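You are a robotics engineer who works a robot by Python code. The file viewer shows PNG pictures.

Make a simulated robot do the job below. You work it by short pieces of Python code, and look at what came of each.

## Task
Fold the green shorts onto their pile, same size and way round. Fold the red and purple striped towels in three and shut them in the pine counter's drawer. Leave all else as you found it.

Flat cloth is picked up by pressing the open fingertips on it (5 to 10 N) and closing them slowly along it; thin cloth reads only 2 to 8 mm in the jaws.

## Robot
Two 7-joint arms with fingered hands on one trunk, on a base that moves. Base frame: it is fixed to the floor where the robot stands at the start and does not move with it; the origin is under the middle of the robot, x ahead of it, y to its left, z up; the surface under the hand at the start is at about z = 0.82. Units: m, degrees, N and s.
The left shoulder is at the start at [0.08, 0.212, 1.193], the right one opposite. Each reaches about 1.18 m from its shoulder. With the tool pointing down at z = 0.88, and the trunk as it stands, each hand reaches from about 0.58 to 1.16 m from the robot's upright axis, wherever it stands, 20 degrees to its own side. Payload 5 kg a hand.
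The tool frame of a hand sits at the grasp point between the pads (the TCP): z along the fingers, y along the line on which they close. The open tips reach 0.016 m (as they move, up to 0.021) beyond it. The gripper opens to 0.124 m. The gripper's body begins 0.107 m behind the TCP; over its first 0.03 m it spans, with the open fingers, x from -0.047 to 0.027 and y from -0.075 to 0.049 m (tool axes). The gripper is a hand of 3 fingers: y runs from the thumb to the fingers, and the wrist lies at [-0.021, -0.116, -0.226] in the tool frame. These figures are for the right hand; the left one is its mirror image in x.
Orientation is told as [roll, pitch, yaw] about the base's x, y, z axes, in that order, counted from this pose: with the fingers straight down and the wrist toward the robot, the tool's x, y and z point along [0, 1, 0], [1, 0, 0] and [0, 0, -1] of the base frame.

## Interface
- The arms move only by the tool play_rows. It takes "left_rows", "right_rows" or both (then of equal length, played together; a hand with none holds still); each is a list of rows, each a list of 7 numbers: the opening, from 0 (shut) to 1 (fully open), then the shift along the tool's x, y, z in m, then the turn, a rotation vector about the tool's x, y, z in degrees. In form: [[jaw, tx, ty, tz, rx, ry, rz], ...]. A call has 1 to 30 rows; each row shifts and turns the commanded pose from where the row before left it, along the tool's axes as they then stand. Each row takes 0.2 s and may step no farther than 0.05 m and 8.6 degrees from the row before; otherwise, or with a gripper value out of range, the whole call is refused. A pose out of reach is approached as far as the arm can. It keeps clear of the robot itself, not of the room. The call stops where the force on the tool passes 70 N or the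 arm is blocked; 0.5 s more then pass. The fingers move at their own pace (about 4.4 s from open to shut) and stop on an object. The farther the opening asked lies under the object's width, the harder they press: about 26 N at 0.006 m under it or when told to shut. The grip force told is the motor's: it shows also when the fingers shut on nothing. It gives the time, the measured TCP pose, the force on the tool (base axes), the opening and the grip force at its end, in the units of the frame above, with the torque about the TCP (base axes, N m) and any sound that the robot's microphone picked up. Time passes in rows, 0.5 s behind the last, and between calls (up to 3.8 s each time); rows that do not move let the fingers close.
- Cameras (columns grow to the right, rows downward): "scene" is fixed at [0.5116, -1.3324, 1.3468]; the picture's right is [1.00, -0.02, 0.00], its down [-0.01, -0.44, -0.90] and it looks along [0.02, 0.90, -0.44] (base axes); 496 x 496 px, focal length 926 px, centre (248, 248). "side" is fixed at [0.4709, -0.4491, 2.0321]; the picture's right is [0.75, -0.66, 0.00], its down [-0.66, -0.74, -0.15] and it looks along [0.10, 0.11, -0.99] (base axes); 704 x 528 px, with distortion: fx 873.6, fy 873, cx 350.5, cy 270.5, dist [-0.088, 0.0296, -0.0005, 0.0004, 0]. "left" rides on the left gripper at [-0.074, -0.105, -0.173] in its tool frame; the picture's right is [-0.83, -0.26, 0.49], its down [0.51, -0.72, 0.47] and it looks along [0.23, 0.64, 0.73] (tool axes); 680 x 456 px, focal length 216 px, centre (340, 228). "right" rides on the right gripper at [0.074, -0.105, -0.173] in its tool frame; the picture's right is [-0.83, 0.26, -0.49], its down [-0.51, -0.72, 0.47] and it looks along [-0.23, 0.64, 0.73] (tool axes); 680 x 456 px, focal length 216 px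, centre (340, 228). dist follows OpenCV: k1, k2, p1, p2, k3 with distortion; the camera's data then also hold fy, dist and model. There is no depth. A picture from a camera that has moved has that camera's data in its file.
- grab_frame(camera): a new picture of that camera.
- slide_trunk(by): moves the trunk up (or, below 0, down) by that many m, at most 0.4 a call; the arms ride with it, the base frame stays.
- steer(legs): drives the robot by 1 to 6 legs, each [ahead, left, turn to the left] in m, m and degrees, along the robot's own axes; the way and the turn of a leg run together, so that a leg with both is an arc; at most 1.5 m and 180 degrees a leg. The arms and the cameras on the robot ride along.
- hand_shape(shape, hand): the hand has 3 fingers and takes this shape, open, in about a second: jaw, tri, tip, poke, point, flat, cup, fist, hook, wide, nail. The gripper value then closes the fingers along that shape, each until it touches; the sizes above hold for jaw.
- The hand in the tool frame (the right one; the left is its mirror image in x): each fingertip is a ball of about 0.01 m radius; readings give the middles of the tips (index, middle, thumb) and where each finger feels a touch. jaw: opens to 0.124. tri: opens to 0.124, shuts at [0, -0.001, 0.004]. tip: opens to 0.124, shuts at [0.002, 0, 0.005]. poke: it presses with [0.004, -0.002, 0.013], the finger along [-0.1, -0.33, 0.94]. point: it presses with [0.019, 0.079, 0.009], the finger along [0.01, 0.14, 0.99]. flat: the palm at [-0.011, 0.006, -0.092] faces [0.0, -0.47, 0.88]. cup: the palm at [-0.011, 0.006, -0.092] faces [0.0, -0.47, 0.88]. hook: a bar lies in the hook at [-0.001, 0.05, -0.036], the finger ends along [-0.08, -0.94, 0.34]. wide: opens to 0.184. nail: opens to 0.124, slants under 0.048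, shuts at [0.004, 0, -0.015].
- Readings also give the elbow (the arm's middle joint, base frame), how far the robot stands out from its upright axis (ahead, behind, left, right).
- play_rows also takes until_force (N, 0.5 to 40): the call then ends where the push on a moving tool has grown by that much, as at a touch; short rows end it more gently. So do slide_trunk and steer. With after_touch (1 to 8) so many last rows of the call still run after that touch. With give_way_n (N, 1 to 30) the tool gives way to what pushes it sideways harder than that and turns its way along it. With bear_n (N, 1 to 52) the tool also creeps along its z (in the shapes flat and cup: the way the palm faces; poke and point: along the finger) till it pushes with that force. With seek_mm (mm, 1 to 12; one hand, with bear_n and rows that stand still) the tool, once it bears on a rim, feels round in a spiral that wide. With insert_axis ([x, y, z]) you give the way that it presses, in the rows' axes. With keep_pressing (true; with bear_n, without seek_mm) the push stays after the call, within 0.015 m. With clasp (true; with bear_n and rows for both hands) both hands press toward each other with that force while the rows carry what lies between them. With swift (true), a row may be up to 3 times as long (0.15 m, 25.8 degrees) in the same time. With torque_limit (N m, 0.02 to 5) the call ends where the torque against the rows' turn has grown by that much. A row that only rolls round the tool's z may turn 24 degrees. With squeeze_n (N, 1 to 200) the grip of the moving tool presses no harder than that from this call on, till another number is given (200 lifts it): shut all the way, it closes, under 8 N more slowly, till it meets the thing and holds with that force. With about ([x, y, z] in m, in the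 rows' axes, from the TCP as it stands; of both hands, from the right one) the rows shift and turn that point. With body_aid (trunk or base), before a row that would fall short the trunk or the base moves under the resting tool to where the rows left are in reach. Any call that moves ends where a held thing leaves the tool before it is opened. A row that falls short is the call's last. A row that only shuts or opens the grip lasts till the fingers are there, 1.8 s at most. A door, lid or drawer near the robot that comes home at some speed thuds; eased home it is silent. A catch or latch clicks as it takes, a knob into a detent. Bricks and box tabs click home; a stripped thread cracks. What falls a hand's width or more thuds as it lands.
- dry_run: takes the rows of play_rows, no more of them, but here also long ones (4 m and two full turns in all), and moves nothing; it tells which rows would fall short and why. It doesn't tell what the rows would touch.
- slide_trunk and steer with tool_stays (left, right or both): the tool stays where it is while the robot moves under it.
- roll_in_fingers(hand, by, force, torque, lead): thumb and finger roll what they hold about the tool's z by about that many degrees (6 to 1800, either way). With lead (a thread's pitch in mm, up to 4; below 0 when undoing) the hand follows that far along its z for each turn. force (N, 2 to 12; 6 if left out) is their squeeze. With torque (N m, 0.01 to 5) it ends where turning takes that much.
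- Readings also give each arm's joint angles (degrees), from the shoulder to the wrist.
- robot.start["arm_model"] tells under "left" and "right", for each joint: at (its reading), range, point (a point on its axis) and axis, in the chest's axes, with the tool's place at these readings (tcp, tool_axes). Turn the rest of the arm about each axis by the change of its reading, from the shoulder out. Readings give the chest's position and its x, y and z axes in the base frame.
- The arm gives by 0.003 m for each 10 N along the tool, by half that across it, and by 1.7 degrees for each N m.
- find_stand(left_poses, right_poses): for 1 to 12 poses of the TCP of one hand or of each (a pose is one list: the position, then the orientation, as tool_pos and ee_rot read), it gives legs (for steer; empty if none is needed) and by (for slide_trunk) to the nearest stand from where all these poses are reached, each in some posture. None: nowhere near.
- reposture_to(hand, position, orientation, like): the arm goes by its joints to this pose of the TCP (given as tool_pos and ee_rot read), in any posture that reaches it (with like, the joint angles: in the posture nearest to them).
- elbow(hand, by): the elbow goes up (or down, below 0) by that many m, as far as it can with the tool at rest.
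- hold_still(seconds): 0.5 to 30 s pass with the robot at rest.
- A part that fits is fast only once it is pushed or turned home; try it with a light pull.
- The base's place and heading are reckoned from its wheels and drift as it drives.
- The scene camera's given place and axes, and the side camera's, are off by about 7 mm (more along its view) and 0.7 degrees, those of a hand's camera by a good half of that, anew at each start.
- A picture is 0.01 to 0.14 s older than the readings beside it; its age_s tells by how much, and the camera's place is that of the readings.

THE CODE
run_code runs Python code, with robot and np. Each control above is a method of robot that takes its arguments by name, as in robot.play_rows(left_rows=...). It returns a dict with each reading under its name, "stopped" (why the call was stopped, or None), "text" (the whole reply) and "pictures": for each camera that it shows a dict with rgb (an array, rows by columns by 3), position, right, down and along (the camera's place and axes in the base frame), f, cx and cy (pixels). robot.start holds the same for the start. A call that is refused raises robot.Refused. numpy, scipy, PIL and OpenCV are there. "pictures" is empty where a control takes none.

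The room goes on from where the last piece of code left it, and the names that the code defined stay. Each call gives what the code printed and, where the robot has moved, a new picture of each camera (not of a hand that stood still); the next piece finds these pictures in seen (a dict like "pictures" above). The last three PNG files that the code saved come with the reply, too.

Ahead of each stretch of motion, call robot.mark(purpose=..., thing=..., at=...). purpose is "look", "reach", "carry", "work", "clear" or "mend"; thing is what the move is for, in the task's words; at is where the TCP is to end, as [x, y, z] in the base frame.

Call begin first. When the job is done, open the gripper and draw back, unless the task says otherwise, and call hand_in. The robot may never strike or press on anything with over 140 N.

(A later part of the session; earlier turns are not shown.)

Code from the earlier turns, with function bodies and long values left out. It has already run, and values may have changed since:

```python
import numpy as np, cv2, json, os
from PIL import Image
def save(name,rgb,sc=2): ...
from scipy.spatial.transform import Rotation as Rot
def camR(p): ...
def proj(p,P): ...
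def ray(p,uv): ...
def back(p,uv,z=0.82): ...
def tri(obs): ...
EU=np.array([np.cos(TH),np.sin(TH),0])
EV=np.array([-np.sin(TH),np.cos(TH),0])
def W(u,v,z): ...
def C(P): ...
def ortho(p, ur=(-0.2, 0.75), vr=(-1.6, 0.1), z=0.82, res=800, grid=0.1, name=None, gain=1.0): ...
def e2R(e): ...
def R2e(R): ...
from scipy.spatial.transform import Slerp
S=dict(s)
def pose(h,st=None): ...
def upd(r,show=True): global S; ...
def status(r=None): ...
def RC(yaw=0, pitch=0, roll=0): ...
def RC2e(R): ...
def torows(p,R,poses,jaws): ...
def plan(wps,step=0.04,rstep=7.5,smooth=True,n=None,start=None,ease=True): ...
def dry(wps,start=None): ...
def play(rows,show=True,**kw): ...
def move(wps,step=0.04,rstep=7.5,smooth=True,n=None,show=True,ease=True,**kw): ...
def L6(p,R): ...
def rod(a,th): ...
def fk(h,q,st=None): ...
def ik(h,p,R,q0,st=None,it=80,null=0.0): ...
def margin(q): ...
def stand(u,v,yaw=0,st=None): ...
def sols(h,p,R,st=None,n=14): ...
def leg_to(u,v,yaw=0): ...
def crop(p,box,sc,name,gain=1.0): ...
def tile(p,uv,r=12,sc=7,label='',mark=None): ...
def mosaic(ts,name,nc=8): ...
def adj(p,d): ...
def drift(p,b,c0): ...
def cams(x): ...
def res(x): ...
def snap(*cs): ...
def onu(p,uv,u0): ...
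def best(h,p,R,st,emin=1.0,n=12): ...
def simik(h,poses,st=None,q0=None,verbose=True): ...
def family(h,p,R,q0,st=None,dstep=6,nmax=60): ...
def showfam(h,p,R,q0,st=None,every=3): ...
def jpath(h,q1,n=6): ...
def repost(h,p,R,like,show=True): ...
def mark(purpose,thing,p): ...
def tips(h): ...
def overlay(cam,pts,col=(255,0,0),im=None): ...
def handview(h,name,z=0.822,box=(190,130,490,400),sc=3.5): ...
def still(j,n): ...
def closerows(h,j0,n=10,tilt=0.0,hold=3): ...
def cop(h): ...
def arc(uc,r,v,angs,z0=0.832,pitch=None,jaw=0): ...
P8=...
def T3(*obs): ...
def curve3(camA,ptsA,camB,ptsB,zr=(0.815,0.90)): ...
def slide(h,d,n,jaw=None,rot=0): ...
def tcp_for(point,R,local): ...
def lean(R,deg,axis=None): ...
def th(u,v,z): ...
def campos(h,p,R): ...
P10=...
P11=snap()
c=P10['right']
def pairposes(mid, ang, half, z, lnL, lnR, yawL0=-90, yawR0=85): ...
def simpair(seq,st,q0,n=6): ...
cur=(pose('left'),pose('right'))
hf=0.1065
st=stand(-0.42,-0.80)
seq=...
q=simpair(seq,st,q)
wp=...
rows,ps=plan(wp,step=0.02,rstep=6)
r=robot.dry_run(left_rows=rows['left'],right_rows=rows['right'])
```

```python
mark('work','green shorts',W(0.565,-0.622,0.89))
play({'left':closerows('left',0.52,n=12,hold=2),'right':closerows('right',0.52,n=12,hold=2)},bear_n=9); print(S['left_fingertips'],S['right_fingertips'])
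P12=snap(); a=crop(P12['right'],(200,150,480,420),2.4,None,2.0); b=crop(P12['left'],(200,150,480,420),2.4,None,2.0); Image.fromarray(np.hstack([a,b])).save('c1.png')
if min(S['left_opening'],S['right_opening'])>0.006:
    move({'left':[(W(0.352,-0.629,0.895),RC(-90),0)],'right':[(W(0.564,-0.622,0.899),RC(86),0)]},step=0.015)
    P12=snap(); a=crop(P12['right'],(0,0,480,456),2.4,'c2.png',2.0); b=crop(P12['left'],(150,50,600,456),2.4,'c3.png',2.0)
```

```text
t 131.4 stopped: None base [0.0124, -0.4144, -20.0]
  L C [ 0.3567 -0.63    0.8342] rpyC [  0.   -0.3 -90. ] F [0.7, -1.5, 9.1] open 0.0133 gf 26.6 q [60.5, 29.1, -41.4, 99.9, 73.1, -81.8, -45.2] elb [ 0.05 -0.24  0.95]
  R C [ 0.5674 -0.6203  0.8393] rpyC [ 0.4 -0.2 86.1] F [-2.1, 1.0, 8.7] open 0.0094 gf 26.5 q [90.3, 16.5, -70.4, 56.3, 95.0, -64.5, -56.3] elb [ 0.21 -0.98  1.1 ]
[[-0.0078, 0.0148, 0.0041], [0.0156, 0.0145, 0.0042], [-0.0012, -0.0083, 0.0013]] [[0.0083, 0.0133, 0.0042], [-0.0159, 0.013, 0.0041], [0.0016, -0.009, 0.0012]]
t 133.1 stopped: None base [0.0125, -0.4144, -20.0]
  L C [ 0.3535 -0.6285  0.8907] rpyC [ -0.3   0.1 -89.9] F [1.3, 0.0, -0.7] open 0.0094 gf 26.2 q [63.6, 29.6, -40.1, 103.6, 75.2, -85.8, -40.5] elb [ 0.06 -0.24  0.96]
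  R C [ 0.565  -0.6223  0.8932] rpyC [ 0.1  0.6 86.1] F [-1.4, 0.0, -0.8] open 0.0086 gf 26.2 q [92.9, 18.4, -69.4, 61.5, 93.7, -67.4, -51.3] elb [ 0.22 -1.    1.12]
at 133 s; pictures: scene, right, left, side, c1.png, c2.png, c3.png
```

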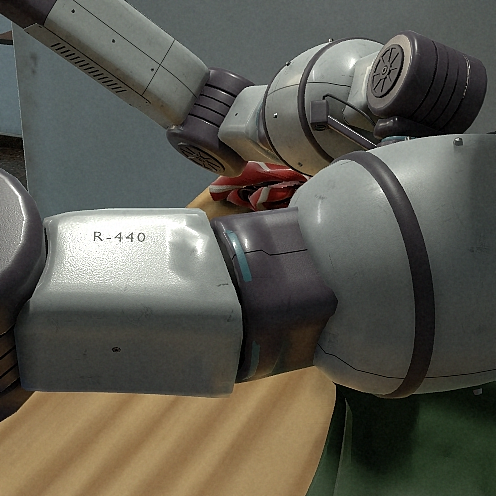

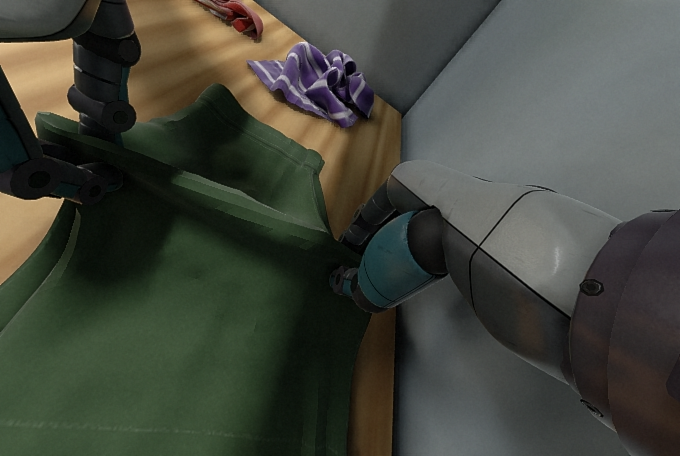

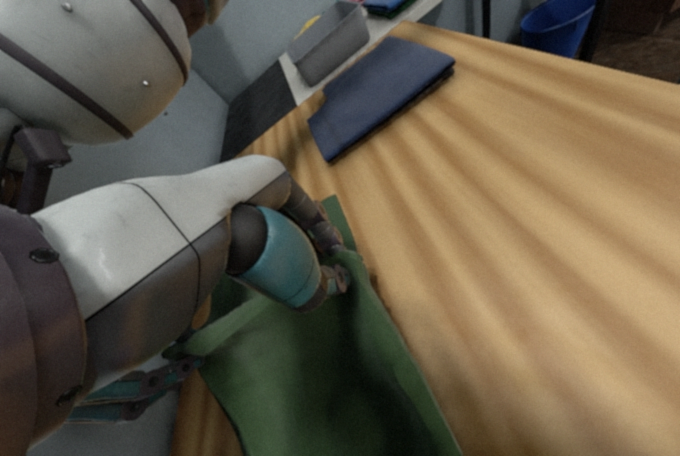

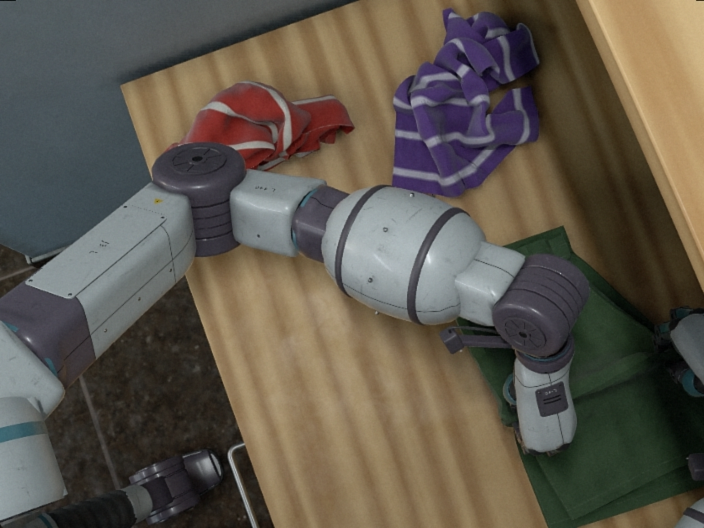

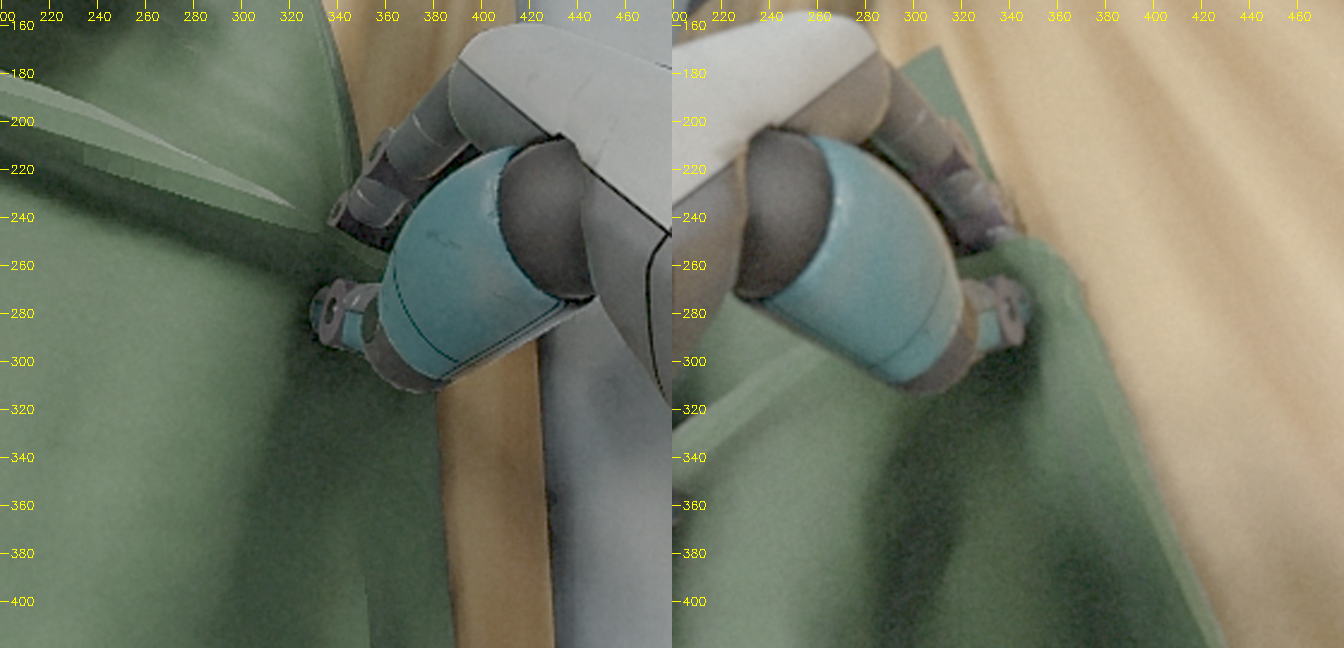

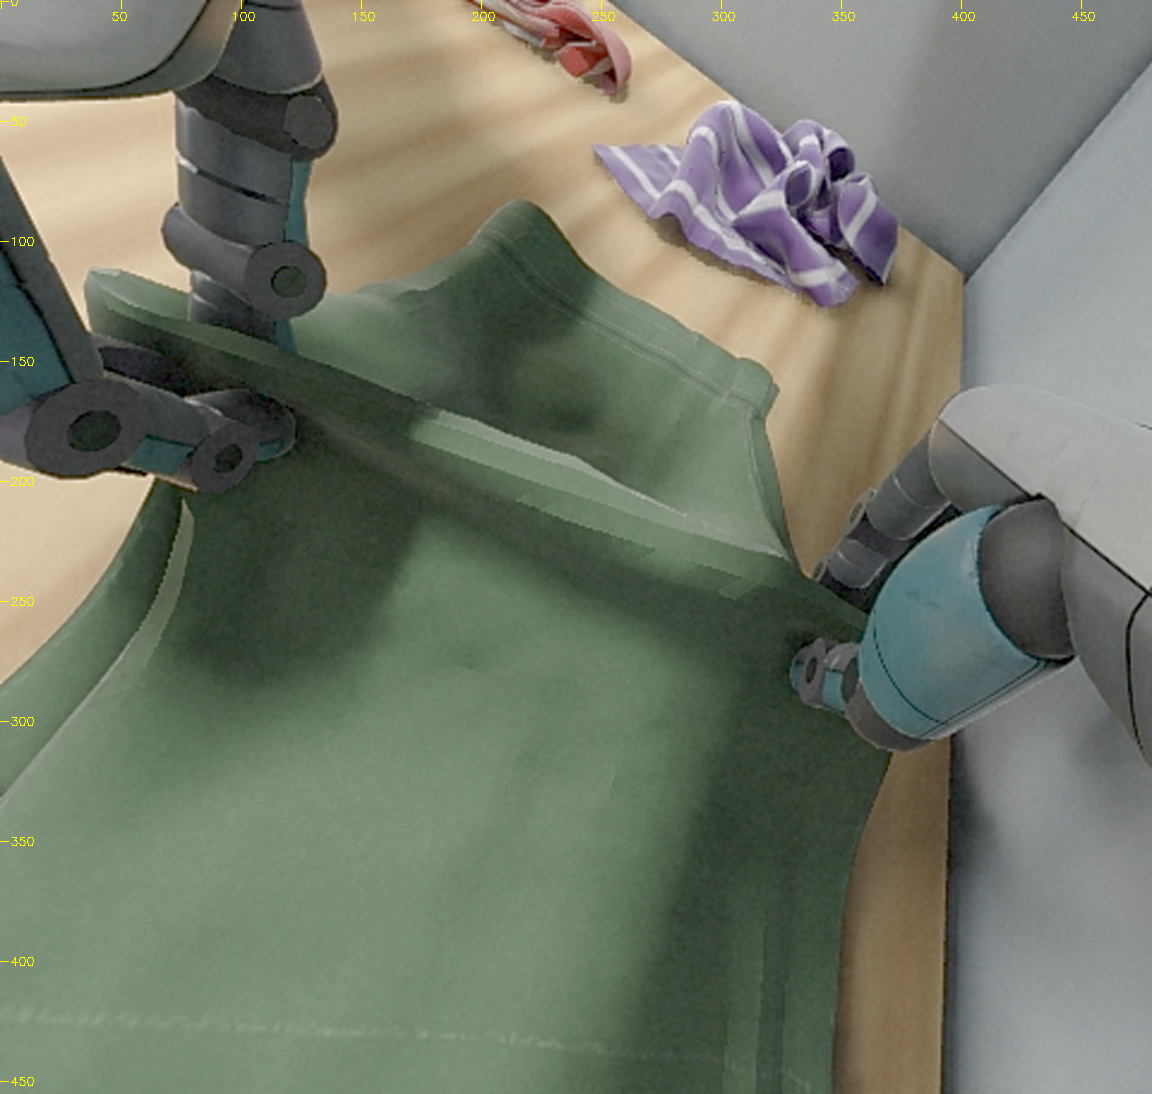

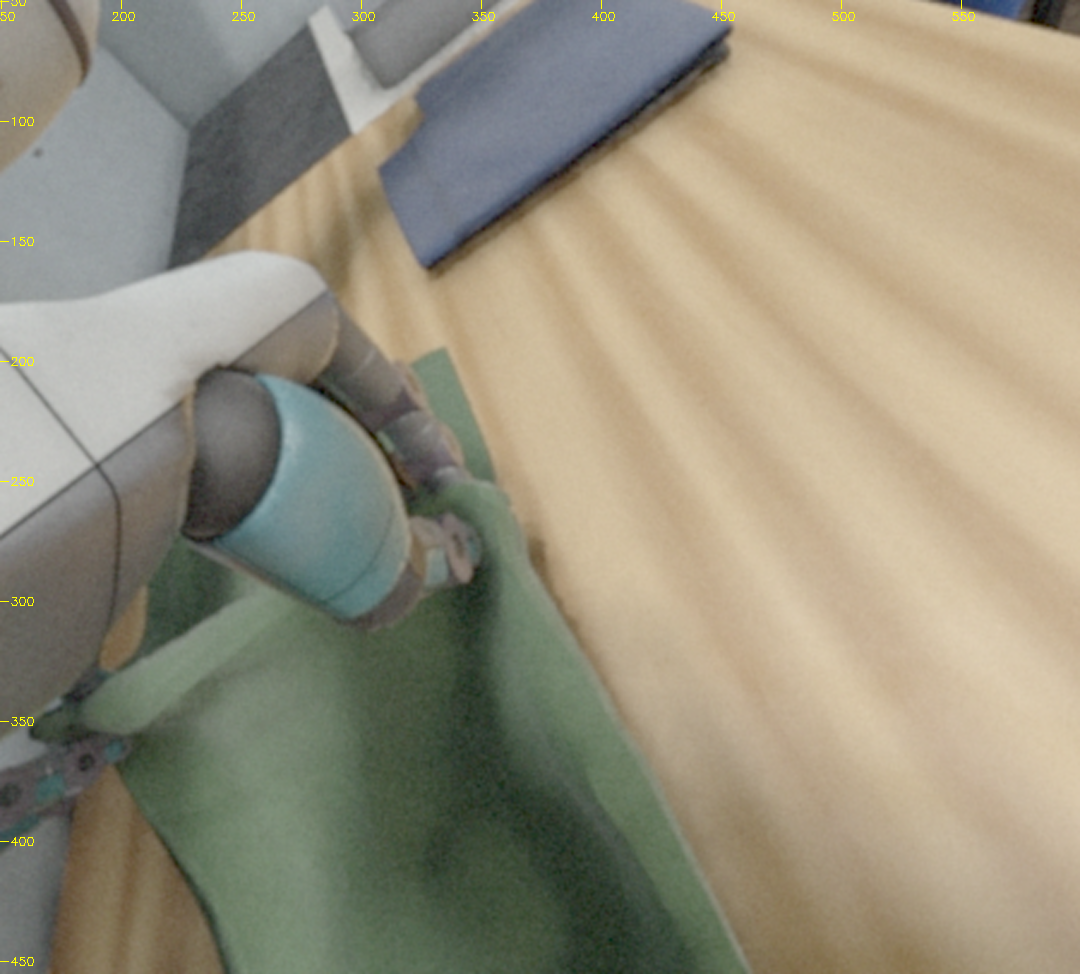

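```python
print('bucket',[C(back(P12['left'],(560,15),z)).round(2) for z in (0.2,0.3,0.4)],'leg',[C(back(P12['left'],(487,35),z)).round(2) for z in (0.0,0.3)])
hf=0.1075
def pw(seq): return {'left':[(a[0][0],a[0][1],0) for a in seq],'right':[(a[1][0],a[1][1],0) for a in seq]}
seq=[pairposes((0.445,-0.627),0,hf,1.0,0,0),pairposes((0.425,-0.632),0,hf,1.10,0,0),pairposes((0.41,-0.68),-20,hf,1.115,0,0)]
rows,ps=plan(pw(seq),step=0.025,rstep=5); print(len(rows['left']))
r=robot.dry_run(left_rows=rows['left'],right_rows=rows['right']); print(r['text'].split('\n')[0])
if 'fall short' not in r['text']:
    mark('carry','green shorts',seq[-1][1][0]); play(rows)
    P13=snap()
```

```text
bucket [array([-0.95, -1.73,  0.2 ]), array([-0.8 , -1.59,  0.3 ]), array([-0.66, -1.45,  0.4 ])] leg [array([-0.98, -2.32,  0.  ]), array([-0.63, -1.81,  0.3 ])]
14
every row is in reach
t 136.5 stopped: None base [0.0124, -0.4144, -20.0]
  L C [ 0.3092 -0.6432  1.1147] rpyC [   0.1    0.3 -110.5] F [4.0, -3.1, -1.3] open 0.0078 gf 26.6 q [85.0, 28.7, -42.5, 107.0, 98.6, -99.4, -39.1] elb [ 0.16 -0.24  1.09]
  R C [ 0.5083 -0.7172  1.1134] rpyC [ 0.1 -0.3 66. ] F [-3.8, 3.0, -1.5] open 0.0085 gf 25.8 q [103.4, 36.8, -66.5, 89.2, 91.0, -70.9, -15.8] elb [ 0.18 -1.14  1.22]
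at 137 s; pictures: scene, right, left, side
```

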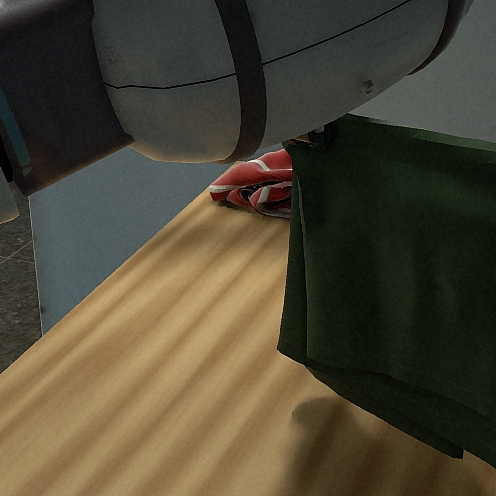

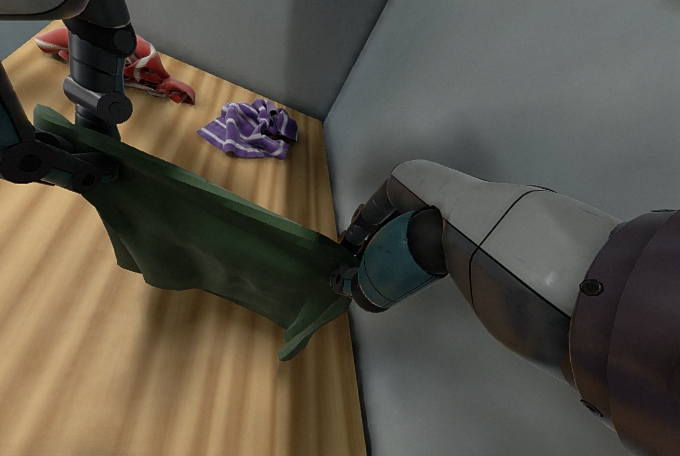

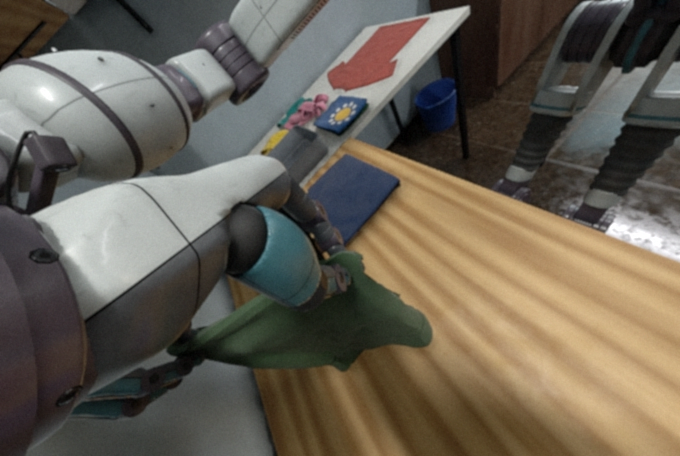

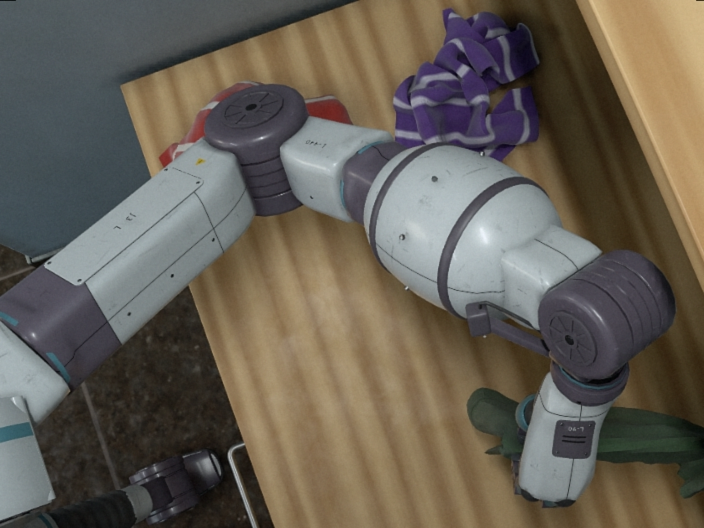

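```python
hf=0.103
seq=[pairposes((0.42,-0.77),-45,hf,1.115,-8,-3)]
rows,ps=plan(pw(seq),step=0.025,rstep=5)
r=robot.dry_run(left_rows=rows['left'],right_rows=rows['right']); print(r['text'].split('\n')[0])
if 'fall short' not in r['text']:
    mark('carry','green shorts',W(0.39,-1.115,1.115)); play(rows)
    upd(robot.steer(legs=[leg_to(-0.42,-0.80,1.0)])); print(C(S['robot x, y, heading'][:2]+[0]))
    seq=[pairposes((0.385,-1.008),-89,hf,1.115,-30,-12),pairposes((0.24,-1.008),-89,hf,0.985,-42,-35),pairposes((0.09,-1.008),-89,hf,0.88,-50,-50)]
    rows,ps=plan(pw(seq),step=0.04,rstep=7); print(len(rows['left']))
    r=robot.dry_run(left_rows=rows['left'],right_rows=rows['right']); print(r['text'].split('\n')[0])
    P13=snap(); ortho(P13['left'],ur=(-0.1,0.6),vr=(-1.3,-0.7),res=1400,z=0.839,grid=0.05,name='c1.png',gain=1.5); ortho(P13['right'],ur=(-0.1,0.6),vr=(-1.3,-0.7),res=1400,z=0.839,grid=0.05,name='c2.png',gain=1.5)
```

```text
every row is in reach
t 141.9 stopped: None base [0.0125, -0.4144, -20.0]
  L C [ 0.3467 -0.6983  1.1145] rpyC [  -0.2    7.7 -134.8] F [1.3, -1.5, -1.0] open 0.0077 gf 26.2 q [100.2, 22.3, -61.7, 93.6, 105.9, -101.2, -61.6] elb [ 0.22 -0.3   1.19]
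  R C [ 0.4941 -0.8433  1.1149] rpyC [ 0.  -3.2 42.4] F [-0.8, 1.7, -1.1] open 0.0083 gf 25.6 q [101.3, 52.2, -66.1, 101.0, 81.5, -65.1, 5.4] elb [ 0.1  -1.24  1.22]
t 144.3 stopped: None base [-0.1602, -0.4837, -20.3]
  L C [ 0.2109 -0.8288  1.114 ] rpyC [  -0.1    7.8 -134.7] F [1.1, -2.0, -1.2] open 0.0077 gf 25.9 q [100.1, 22.5, -61.6, 93.7, 105.8, -101.2, -61.5] elb [ 0.08 -0.43  1.18]
  R C [ 0.3587 -0.9742  1.1153] rpyC [ 0.  -3.2 42.5] F [-1.2, 2.2, -1.4] open 0.0083 gf 25.3 q [101.4, 52.2, -66.1, 101.0, 81.5, -65.1, 5.3] elb [-0.04 -1.37  1.22]
[-0.4224 -0.8008  0.    ]
19
every row is in reach
at 145 s; pictures: scene, right, left, side, c1.png, c2.png
```

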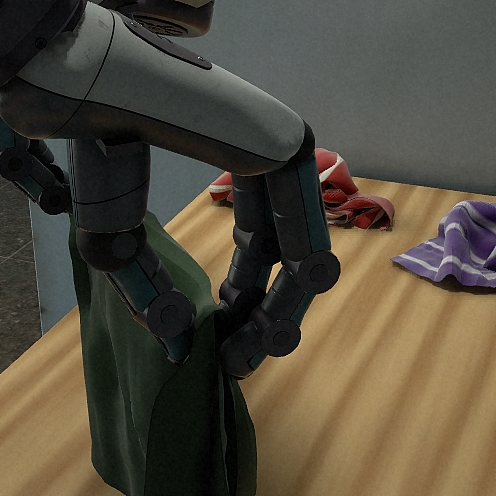

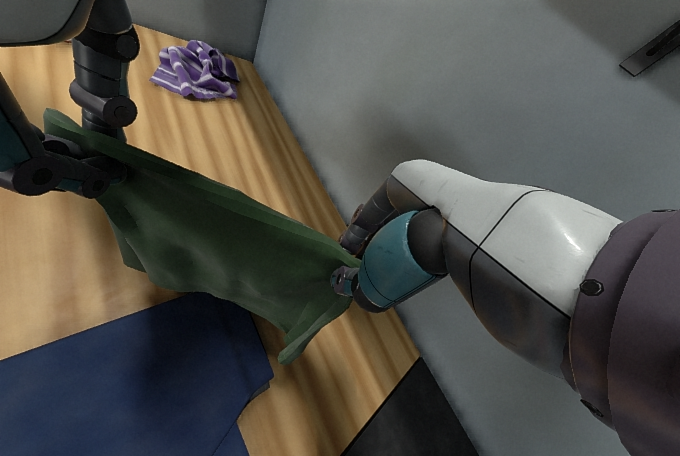

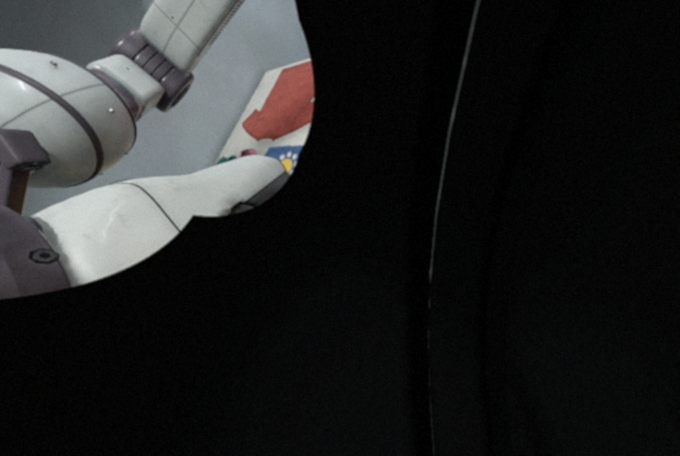

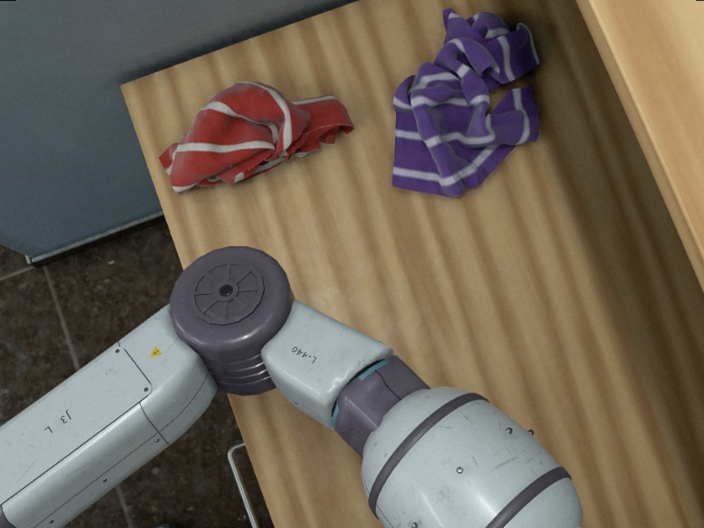

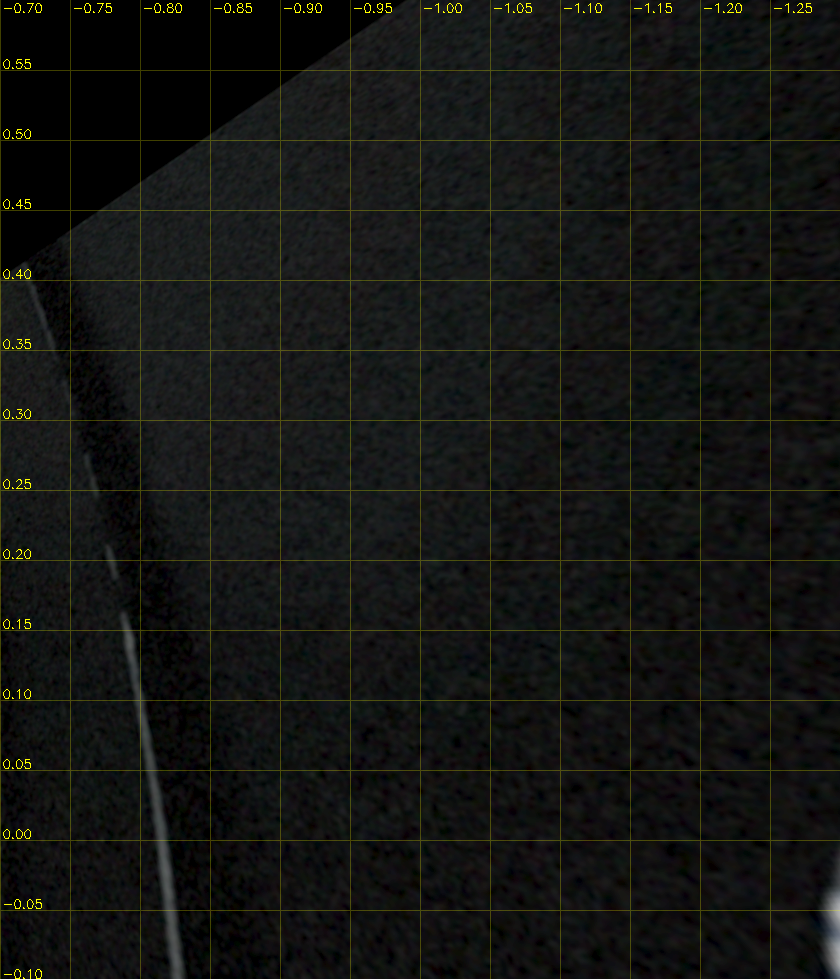

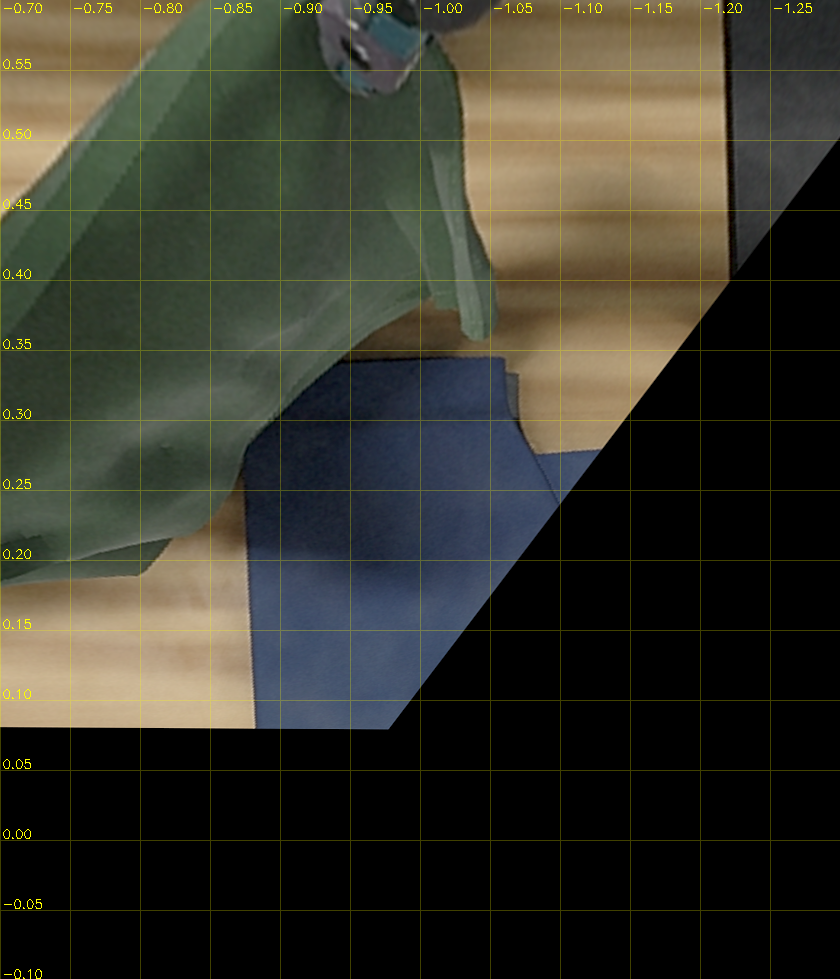

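```python
pl,pr=C(pose('left')[0]),C(pose('right')[0]); dd=(pr-pl)[:2]; dd/=np.linalg.norm(dd); nn=np.array([-dd[1],dd[0]])
def rel(X): X=C(X); return np.round([(X[:2]-pl[:2])@dd,(X[:2]-pl[:2])@nn,X[2]],3)
for uv in [(124,266),(165,290),(215,297),(260,318),(287,335),(281,360),(297,357),(320,325),(348,306)]: print(uv,[rel(back(P13['right'],uv,z)) for z in (0.92,0.95)])
crop(P13['right'],(80,100,400,400),3.5,'c1.png',2.0);crop(P13['scene'],(40,180,320,496),3,'c2.png',2.2);
```

```text
(124, 266) [array([-0.004, -0.013,  0.92 ]), array([ 0.007, -0.021,  0.95 ])]
(165, 290) [array([ 0.053, -0.023,  0.92 ]), array([ 0.06 , -0.031,  0.95 ])]
(215, 297) [array([ 0.112, -0.009,  0.92 ]), array([ 0.114, -0.018,  0.95 ])]
(260, 318) [array([ 0.185, -0.014,  0.92 ]), array([ 0.181, -0.022,  0.95 ])]
(287, 335) [array([ 0.234, -0.024,  0.92 ]), array([ 0.226, -0.031,  0.95 ])]
(281, 360) [array([ 0.238, -0.058,  0.92 ]), array([ 0.229, -0.062,  0.95 ])]
(297, 357) [array([ 0.26 , -0.047,  0.92 ]), array([ 0.25 , -0.053,  0.95 ])]
(320, 325) [array([0.285, 0.009, 0.92 ]), array([ 0.272, -0.001,  0.95 ])]
(348, 306) [array([0.333, 0.062, 0.92 ]), array([0.317, 0.047, 0.95 ])]
at 145 s; pictures: c1.png, c2.png
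```

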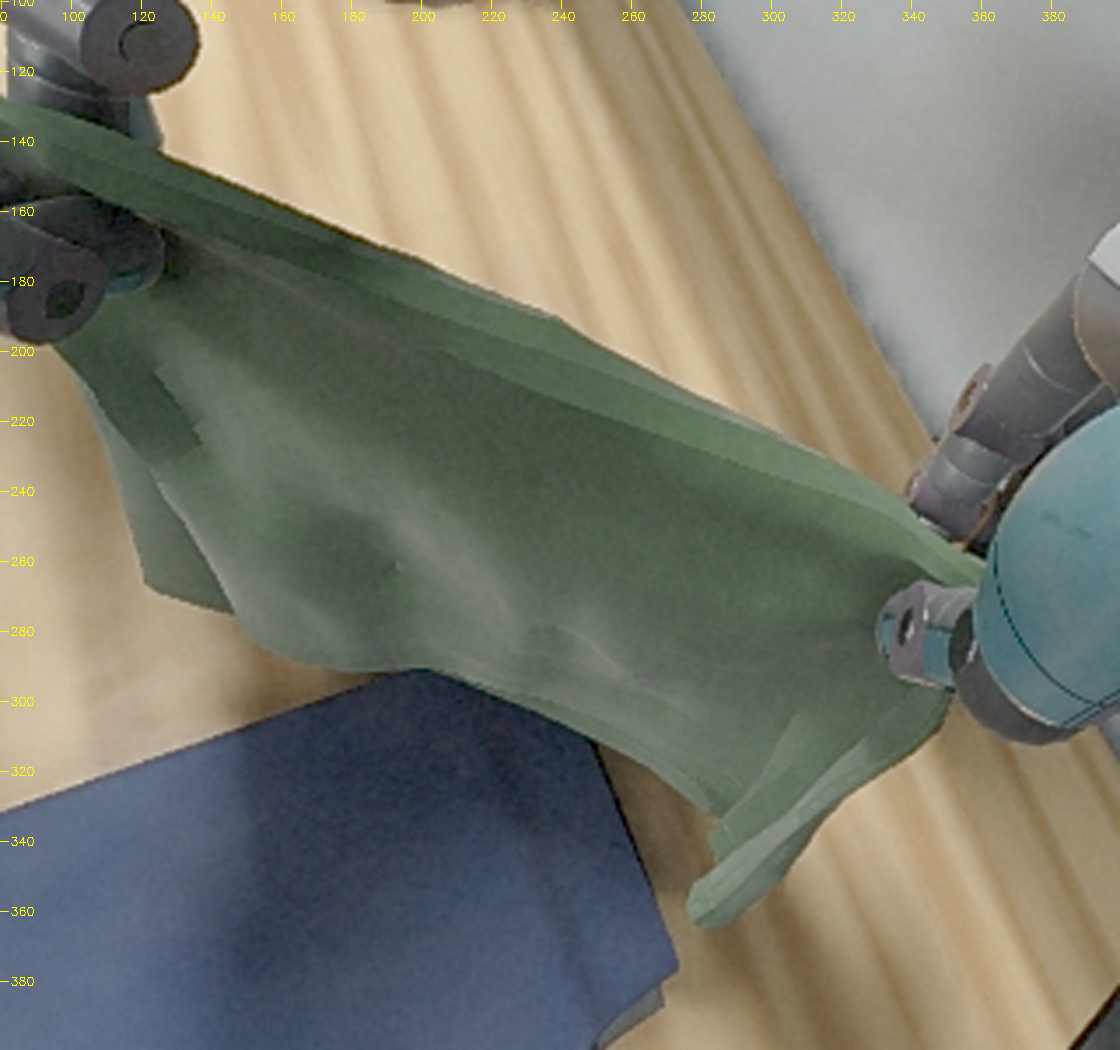

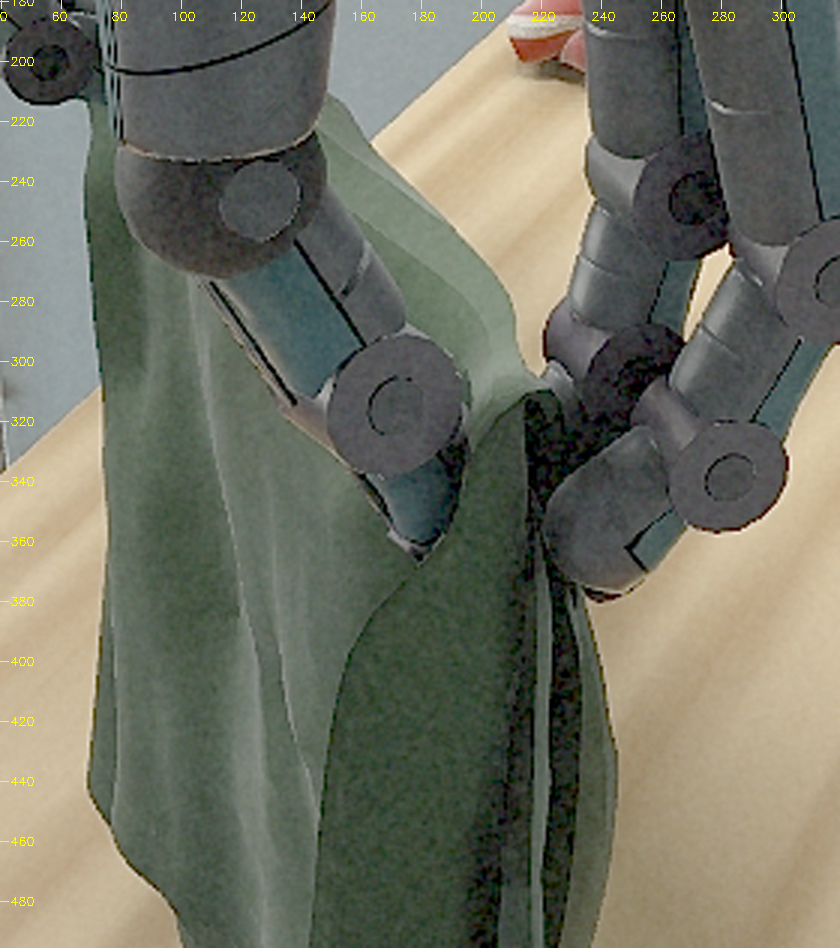

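```python
def pp2(mid,z,lnL,lnR,yr):
    a,b=pairposes(mid,-89,hf,z,lnL,lnR); return a,(b[0],Rot.from_euler('z',yr,degrees=True).as_matrix()@b[1])
seq=[pp2((0.395,-1.025),1.118,-28,-12,18),pp2((0.34,-1.028),1.068,-34,-20,18),pp2((0.25,-1.018),0.99,-42,-33,15),pp2((0.165,-1.008),0.925,-48,-44,8),pp2((0.112,-1.008),0.89,-50,-50,3)]
rows,ps=plan(pw(seq),step=0.022,rstep=5); print(len(rows['left']))
r=robot.dry_run(left_rows=rows['left'][:30],right_rows=rows['right'][:30]); print(r['text'].split('\n')[0])
if 'fall short' not in r['text']:
    mark('carry','green shorts',seq[-1][1][0]); play(rows)
    P14=snap(); crop(P14['right'],(0,0,680,456),2,'c1.png',1.6); crop(P14['left'],(0,0,680,456),2,'c2.png',1.6)
```

```text
28
every row is in reach
t 155.4 stopped: None base [-0.1601, -0.4837, -20.2]
  L C [ 0.1105 -0.9054  0.8899] rpyC [   0.    49.9 -179. ] F [0.5, -1.3, -0.2] open 0.0074 gf 25.9 q [100.4, 15.0, -98.2, 119.2, 60.6, -89.9, -73.9] elb [ 0.09 -0.49  1.16]
  R C [ 0.1133 -1.111   0.8908] rpyC [ -0.1 -49.9   4. ] F [0.9, 0.3, -0.5] open 0.0083 gf 25.9 q [37.5, 81.4, -68.3, 134.9, -60.7, -63.3, 119.7] elb [-0.31 -1.48  1.18]
at 156 s; pictures: scene, right, left, side, c1.png, c2.png
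```

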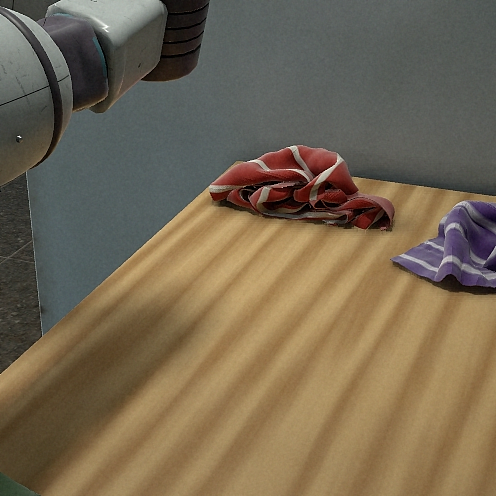

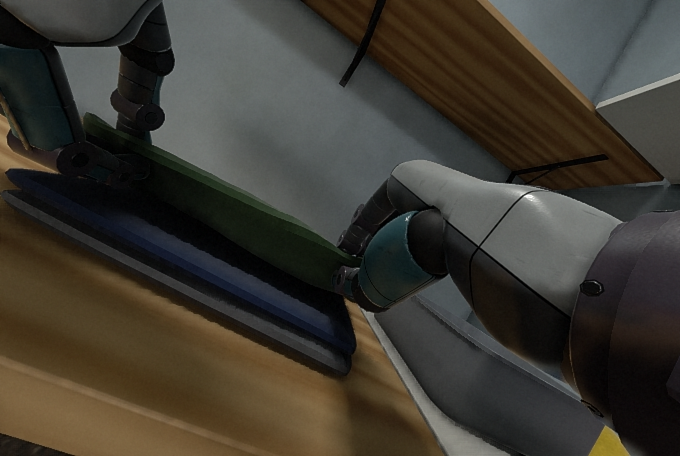

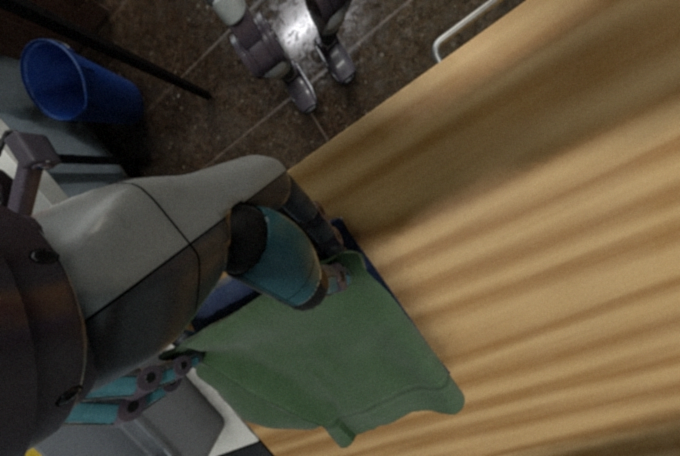

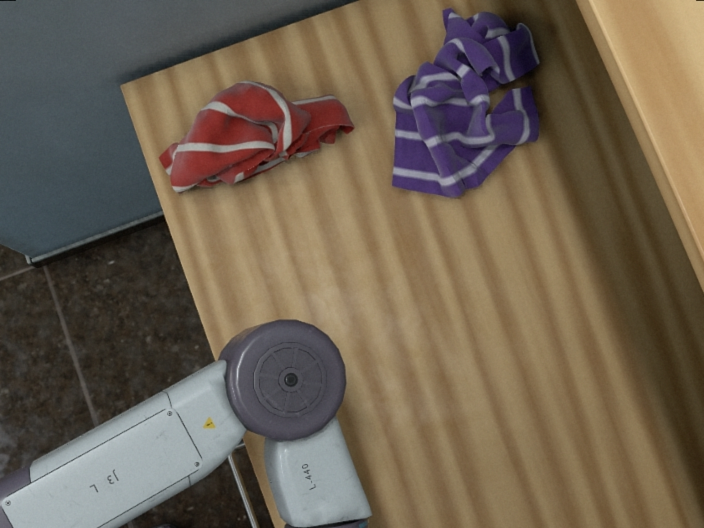

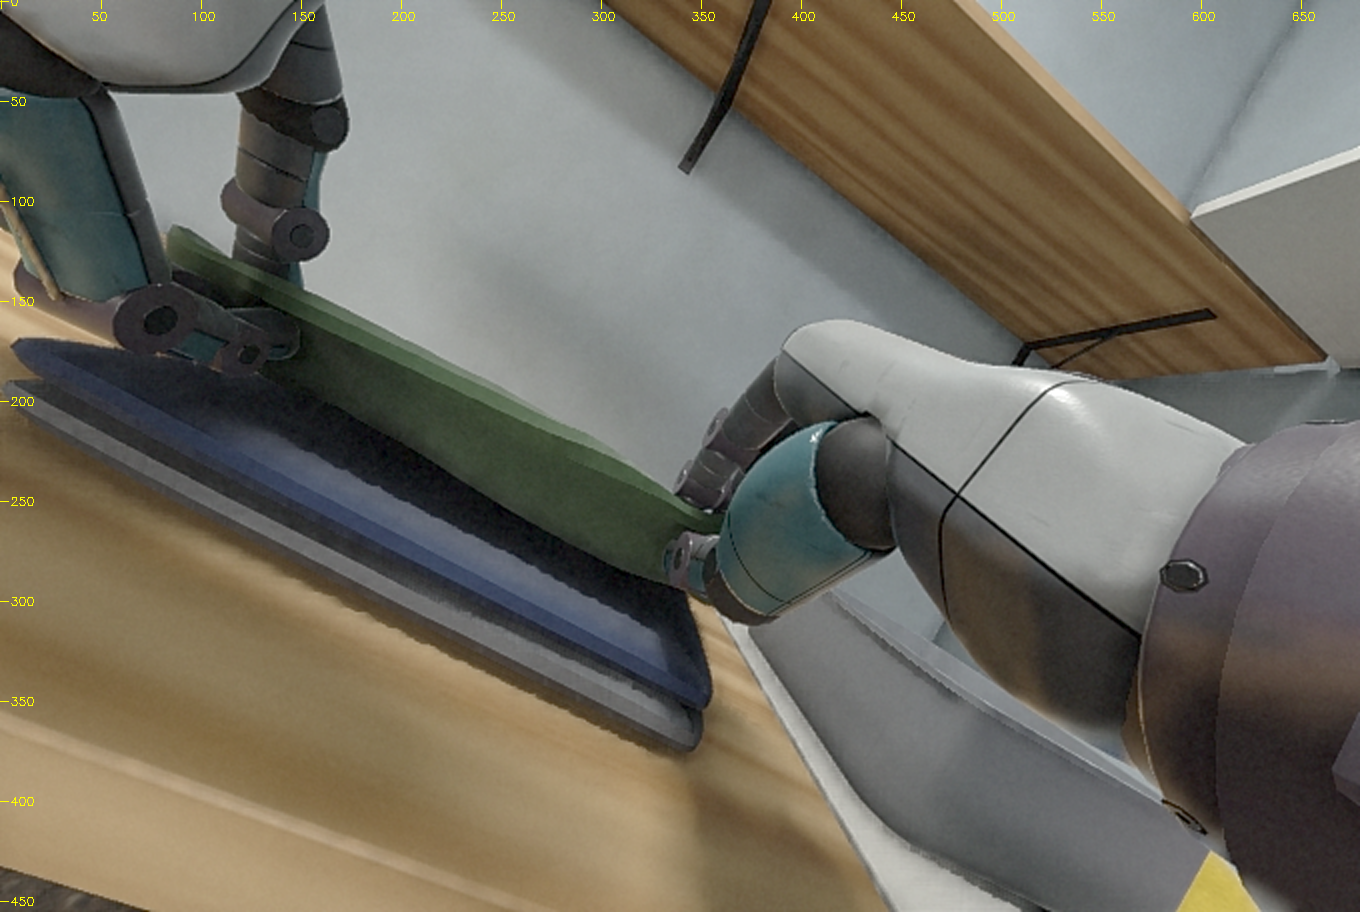

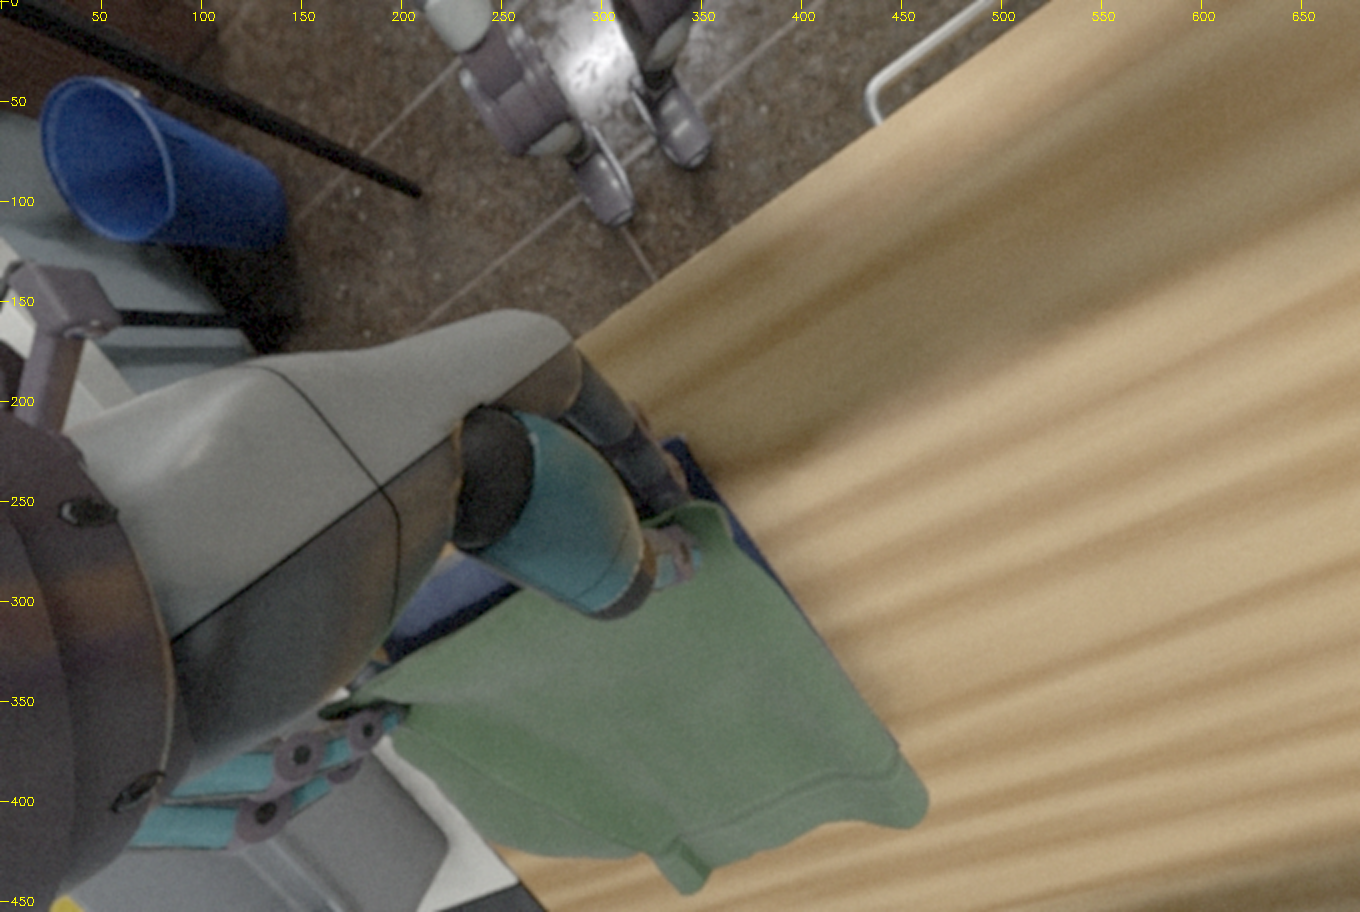

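```python
PILE=[(0.3382,-0.8726),(0.3374,-1.0581),(0.30,-1.06),(0.27,-1.08),(0.2688,-1.1553),(0.2544,-1.1729),(0.0751,-1.1497),(0.0786,-0.8797)]
def ortho_pile(cam,name,z=0.85):
    ur=(-0.05,0.5);vr=(-1.3,-0.75);res=1700
    im=ortho(cam,ur=ur,vr=vr,res=res,z=z,grid=0.05,gain=1.6)
    pts=np.array([[(vr[1]-v)*res,(ur[1]-u)*res] for u,v in PILE]).astype(np.int32); cv2.polylines(im,[pts],True,(255,0,0),1); Image.fromarray(im).save(name)
ortho_pile(P14['left'],'c1.png',0.85)
print('pile near-left corner now',C(back(P14['left'],(340,219),0.84)))
print('pile front (right cam)',[C(back(P14['right'],uv,0.82)).round(3) for uv in [(5,205),(345,378)]])
print('tri corner',T3(('left',(340,219)),('right',(5,172))))
print('green left end of ridge',T3(('left',(360,253)),('right',(85,114))))
```

```text
pile near-left corner now [ 0.0768 -0.8879  0.84  ]
pile front (right cam) [array([ 0.087, -0.881,  0.82 ]), array([ 0.073, -1.154,  0.82 ])]
tri corner (array([ 0.0749, -0.8856,  0.8461]), array([0.0014, 0.0014]))
green left end of ridge (array([ 0.1043, -0.8763,  0.8985]), array([0.0001, 0.0001]))
at 156 s; pictures: c1.png
```

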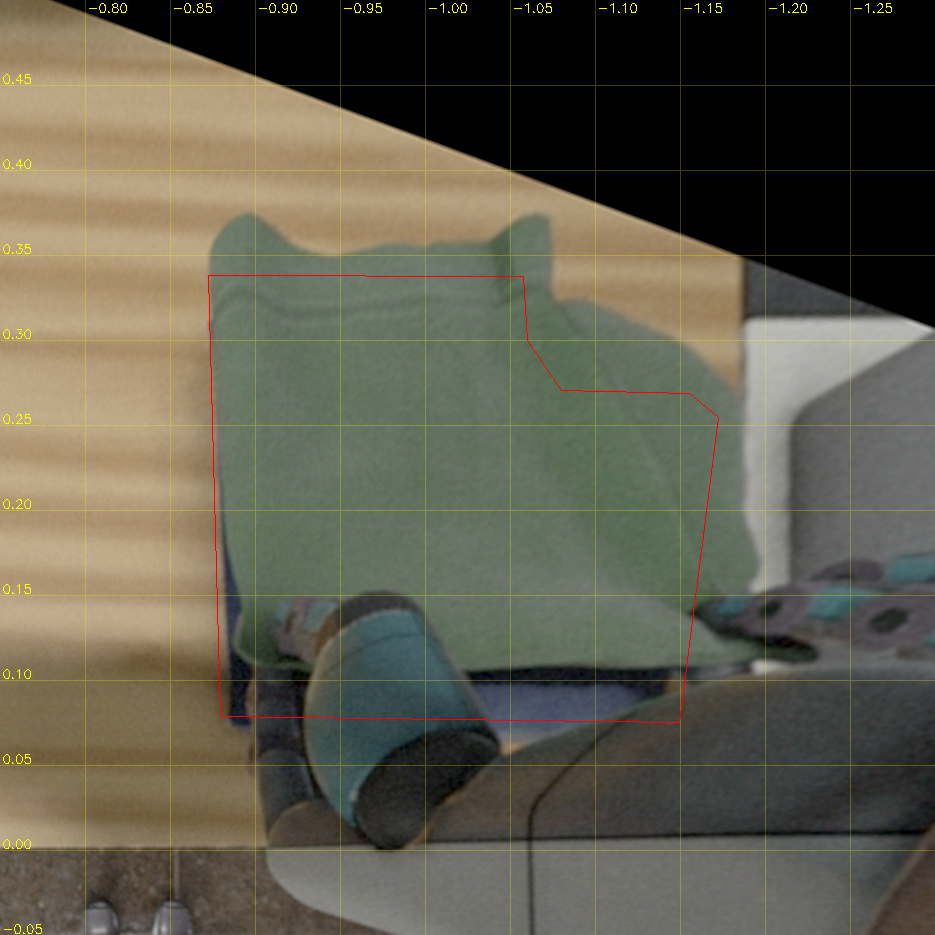

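```python
mark('carry','green shorts',W(0.093,-1.113,0.88))
move(pw([pp2((0.093,-1.010),0.881,-54,-54,2)]),n=3,show=False)
mark('clear','green shorts',W(0.03,-1.10,0.98))
play({'left':still(0.3,1),'right':still(0.3,1)},show=False)
a=pp2((0.05,-1.010),0.884,-54,-54,2); b=pp2((0.035,-1.010),0.92,-50,-45,2)
wp={'left':[(a[0][0],a[0][1],0.3),(b[0][0],b[0][1],0.3),(W(0.08,-0.80,1.0),lean(RC(-135),-30),0.3)],'right':[(a[1][0],a[1][1],0.3),(b[1][0],b[1][1],0.3),(W(0.09,-1.10,1.04),RC(0,-15),0.3)]}
rows,ps=plan(wp,step=0.022,rstep=6); print(len(rows['left']))
r=robot.dry_run(left_rows=rows['left'][:30],right_rows=rows['right'][:30]); print(r['text'].split('\n')[0])
if 'fall short' not in r['text']:
    play(rows)
    P15=snap(); ortho_pile(P15['right'],'c1.png',0.855); crop(P15['right'],(100,60,460,400),3.4,'c2.png',1.6); crop(P15['left'],(0,0,680,456),2,'c3.png',1.6)
```

```text
13
right hand would fall short: row 5, 6, 7, 8, 9, 10, 11, 12, 13 (row 5: joint 4 at its end (1 is at the shoulder); short by 0.019 m and 4.0 degrees; the last pose is in reach with the trunk moved by -0.35 m; with body_aid the robot looks for a place from which the rows are in reach)
at 158 s; pictures: scene, right, left, side
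```

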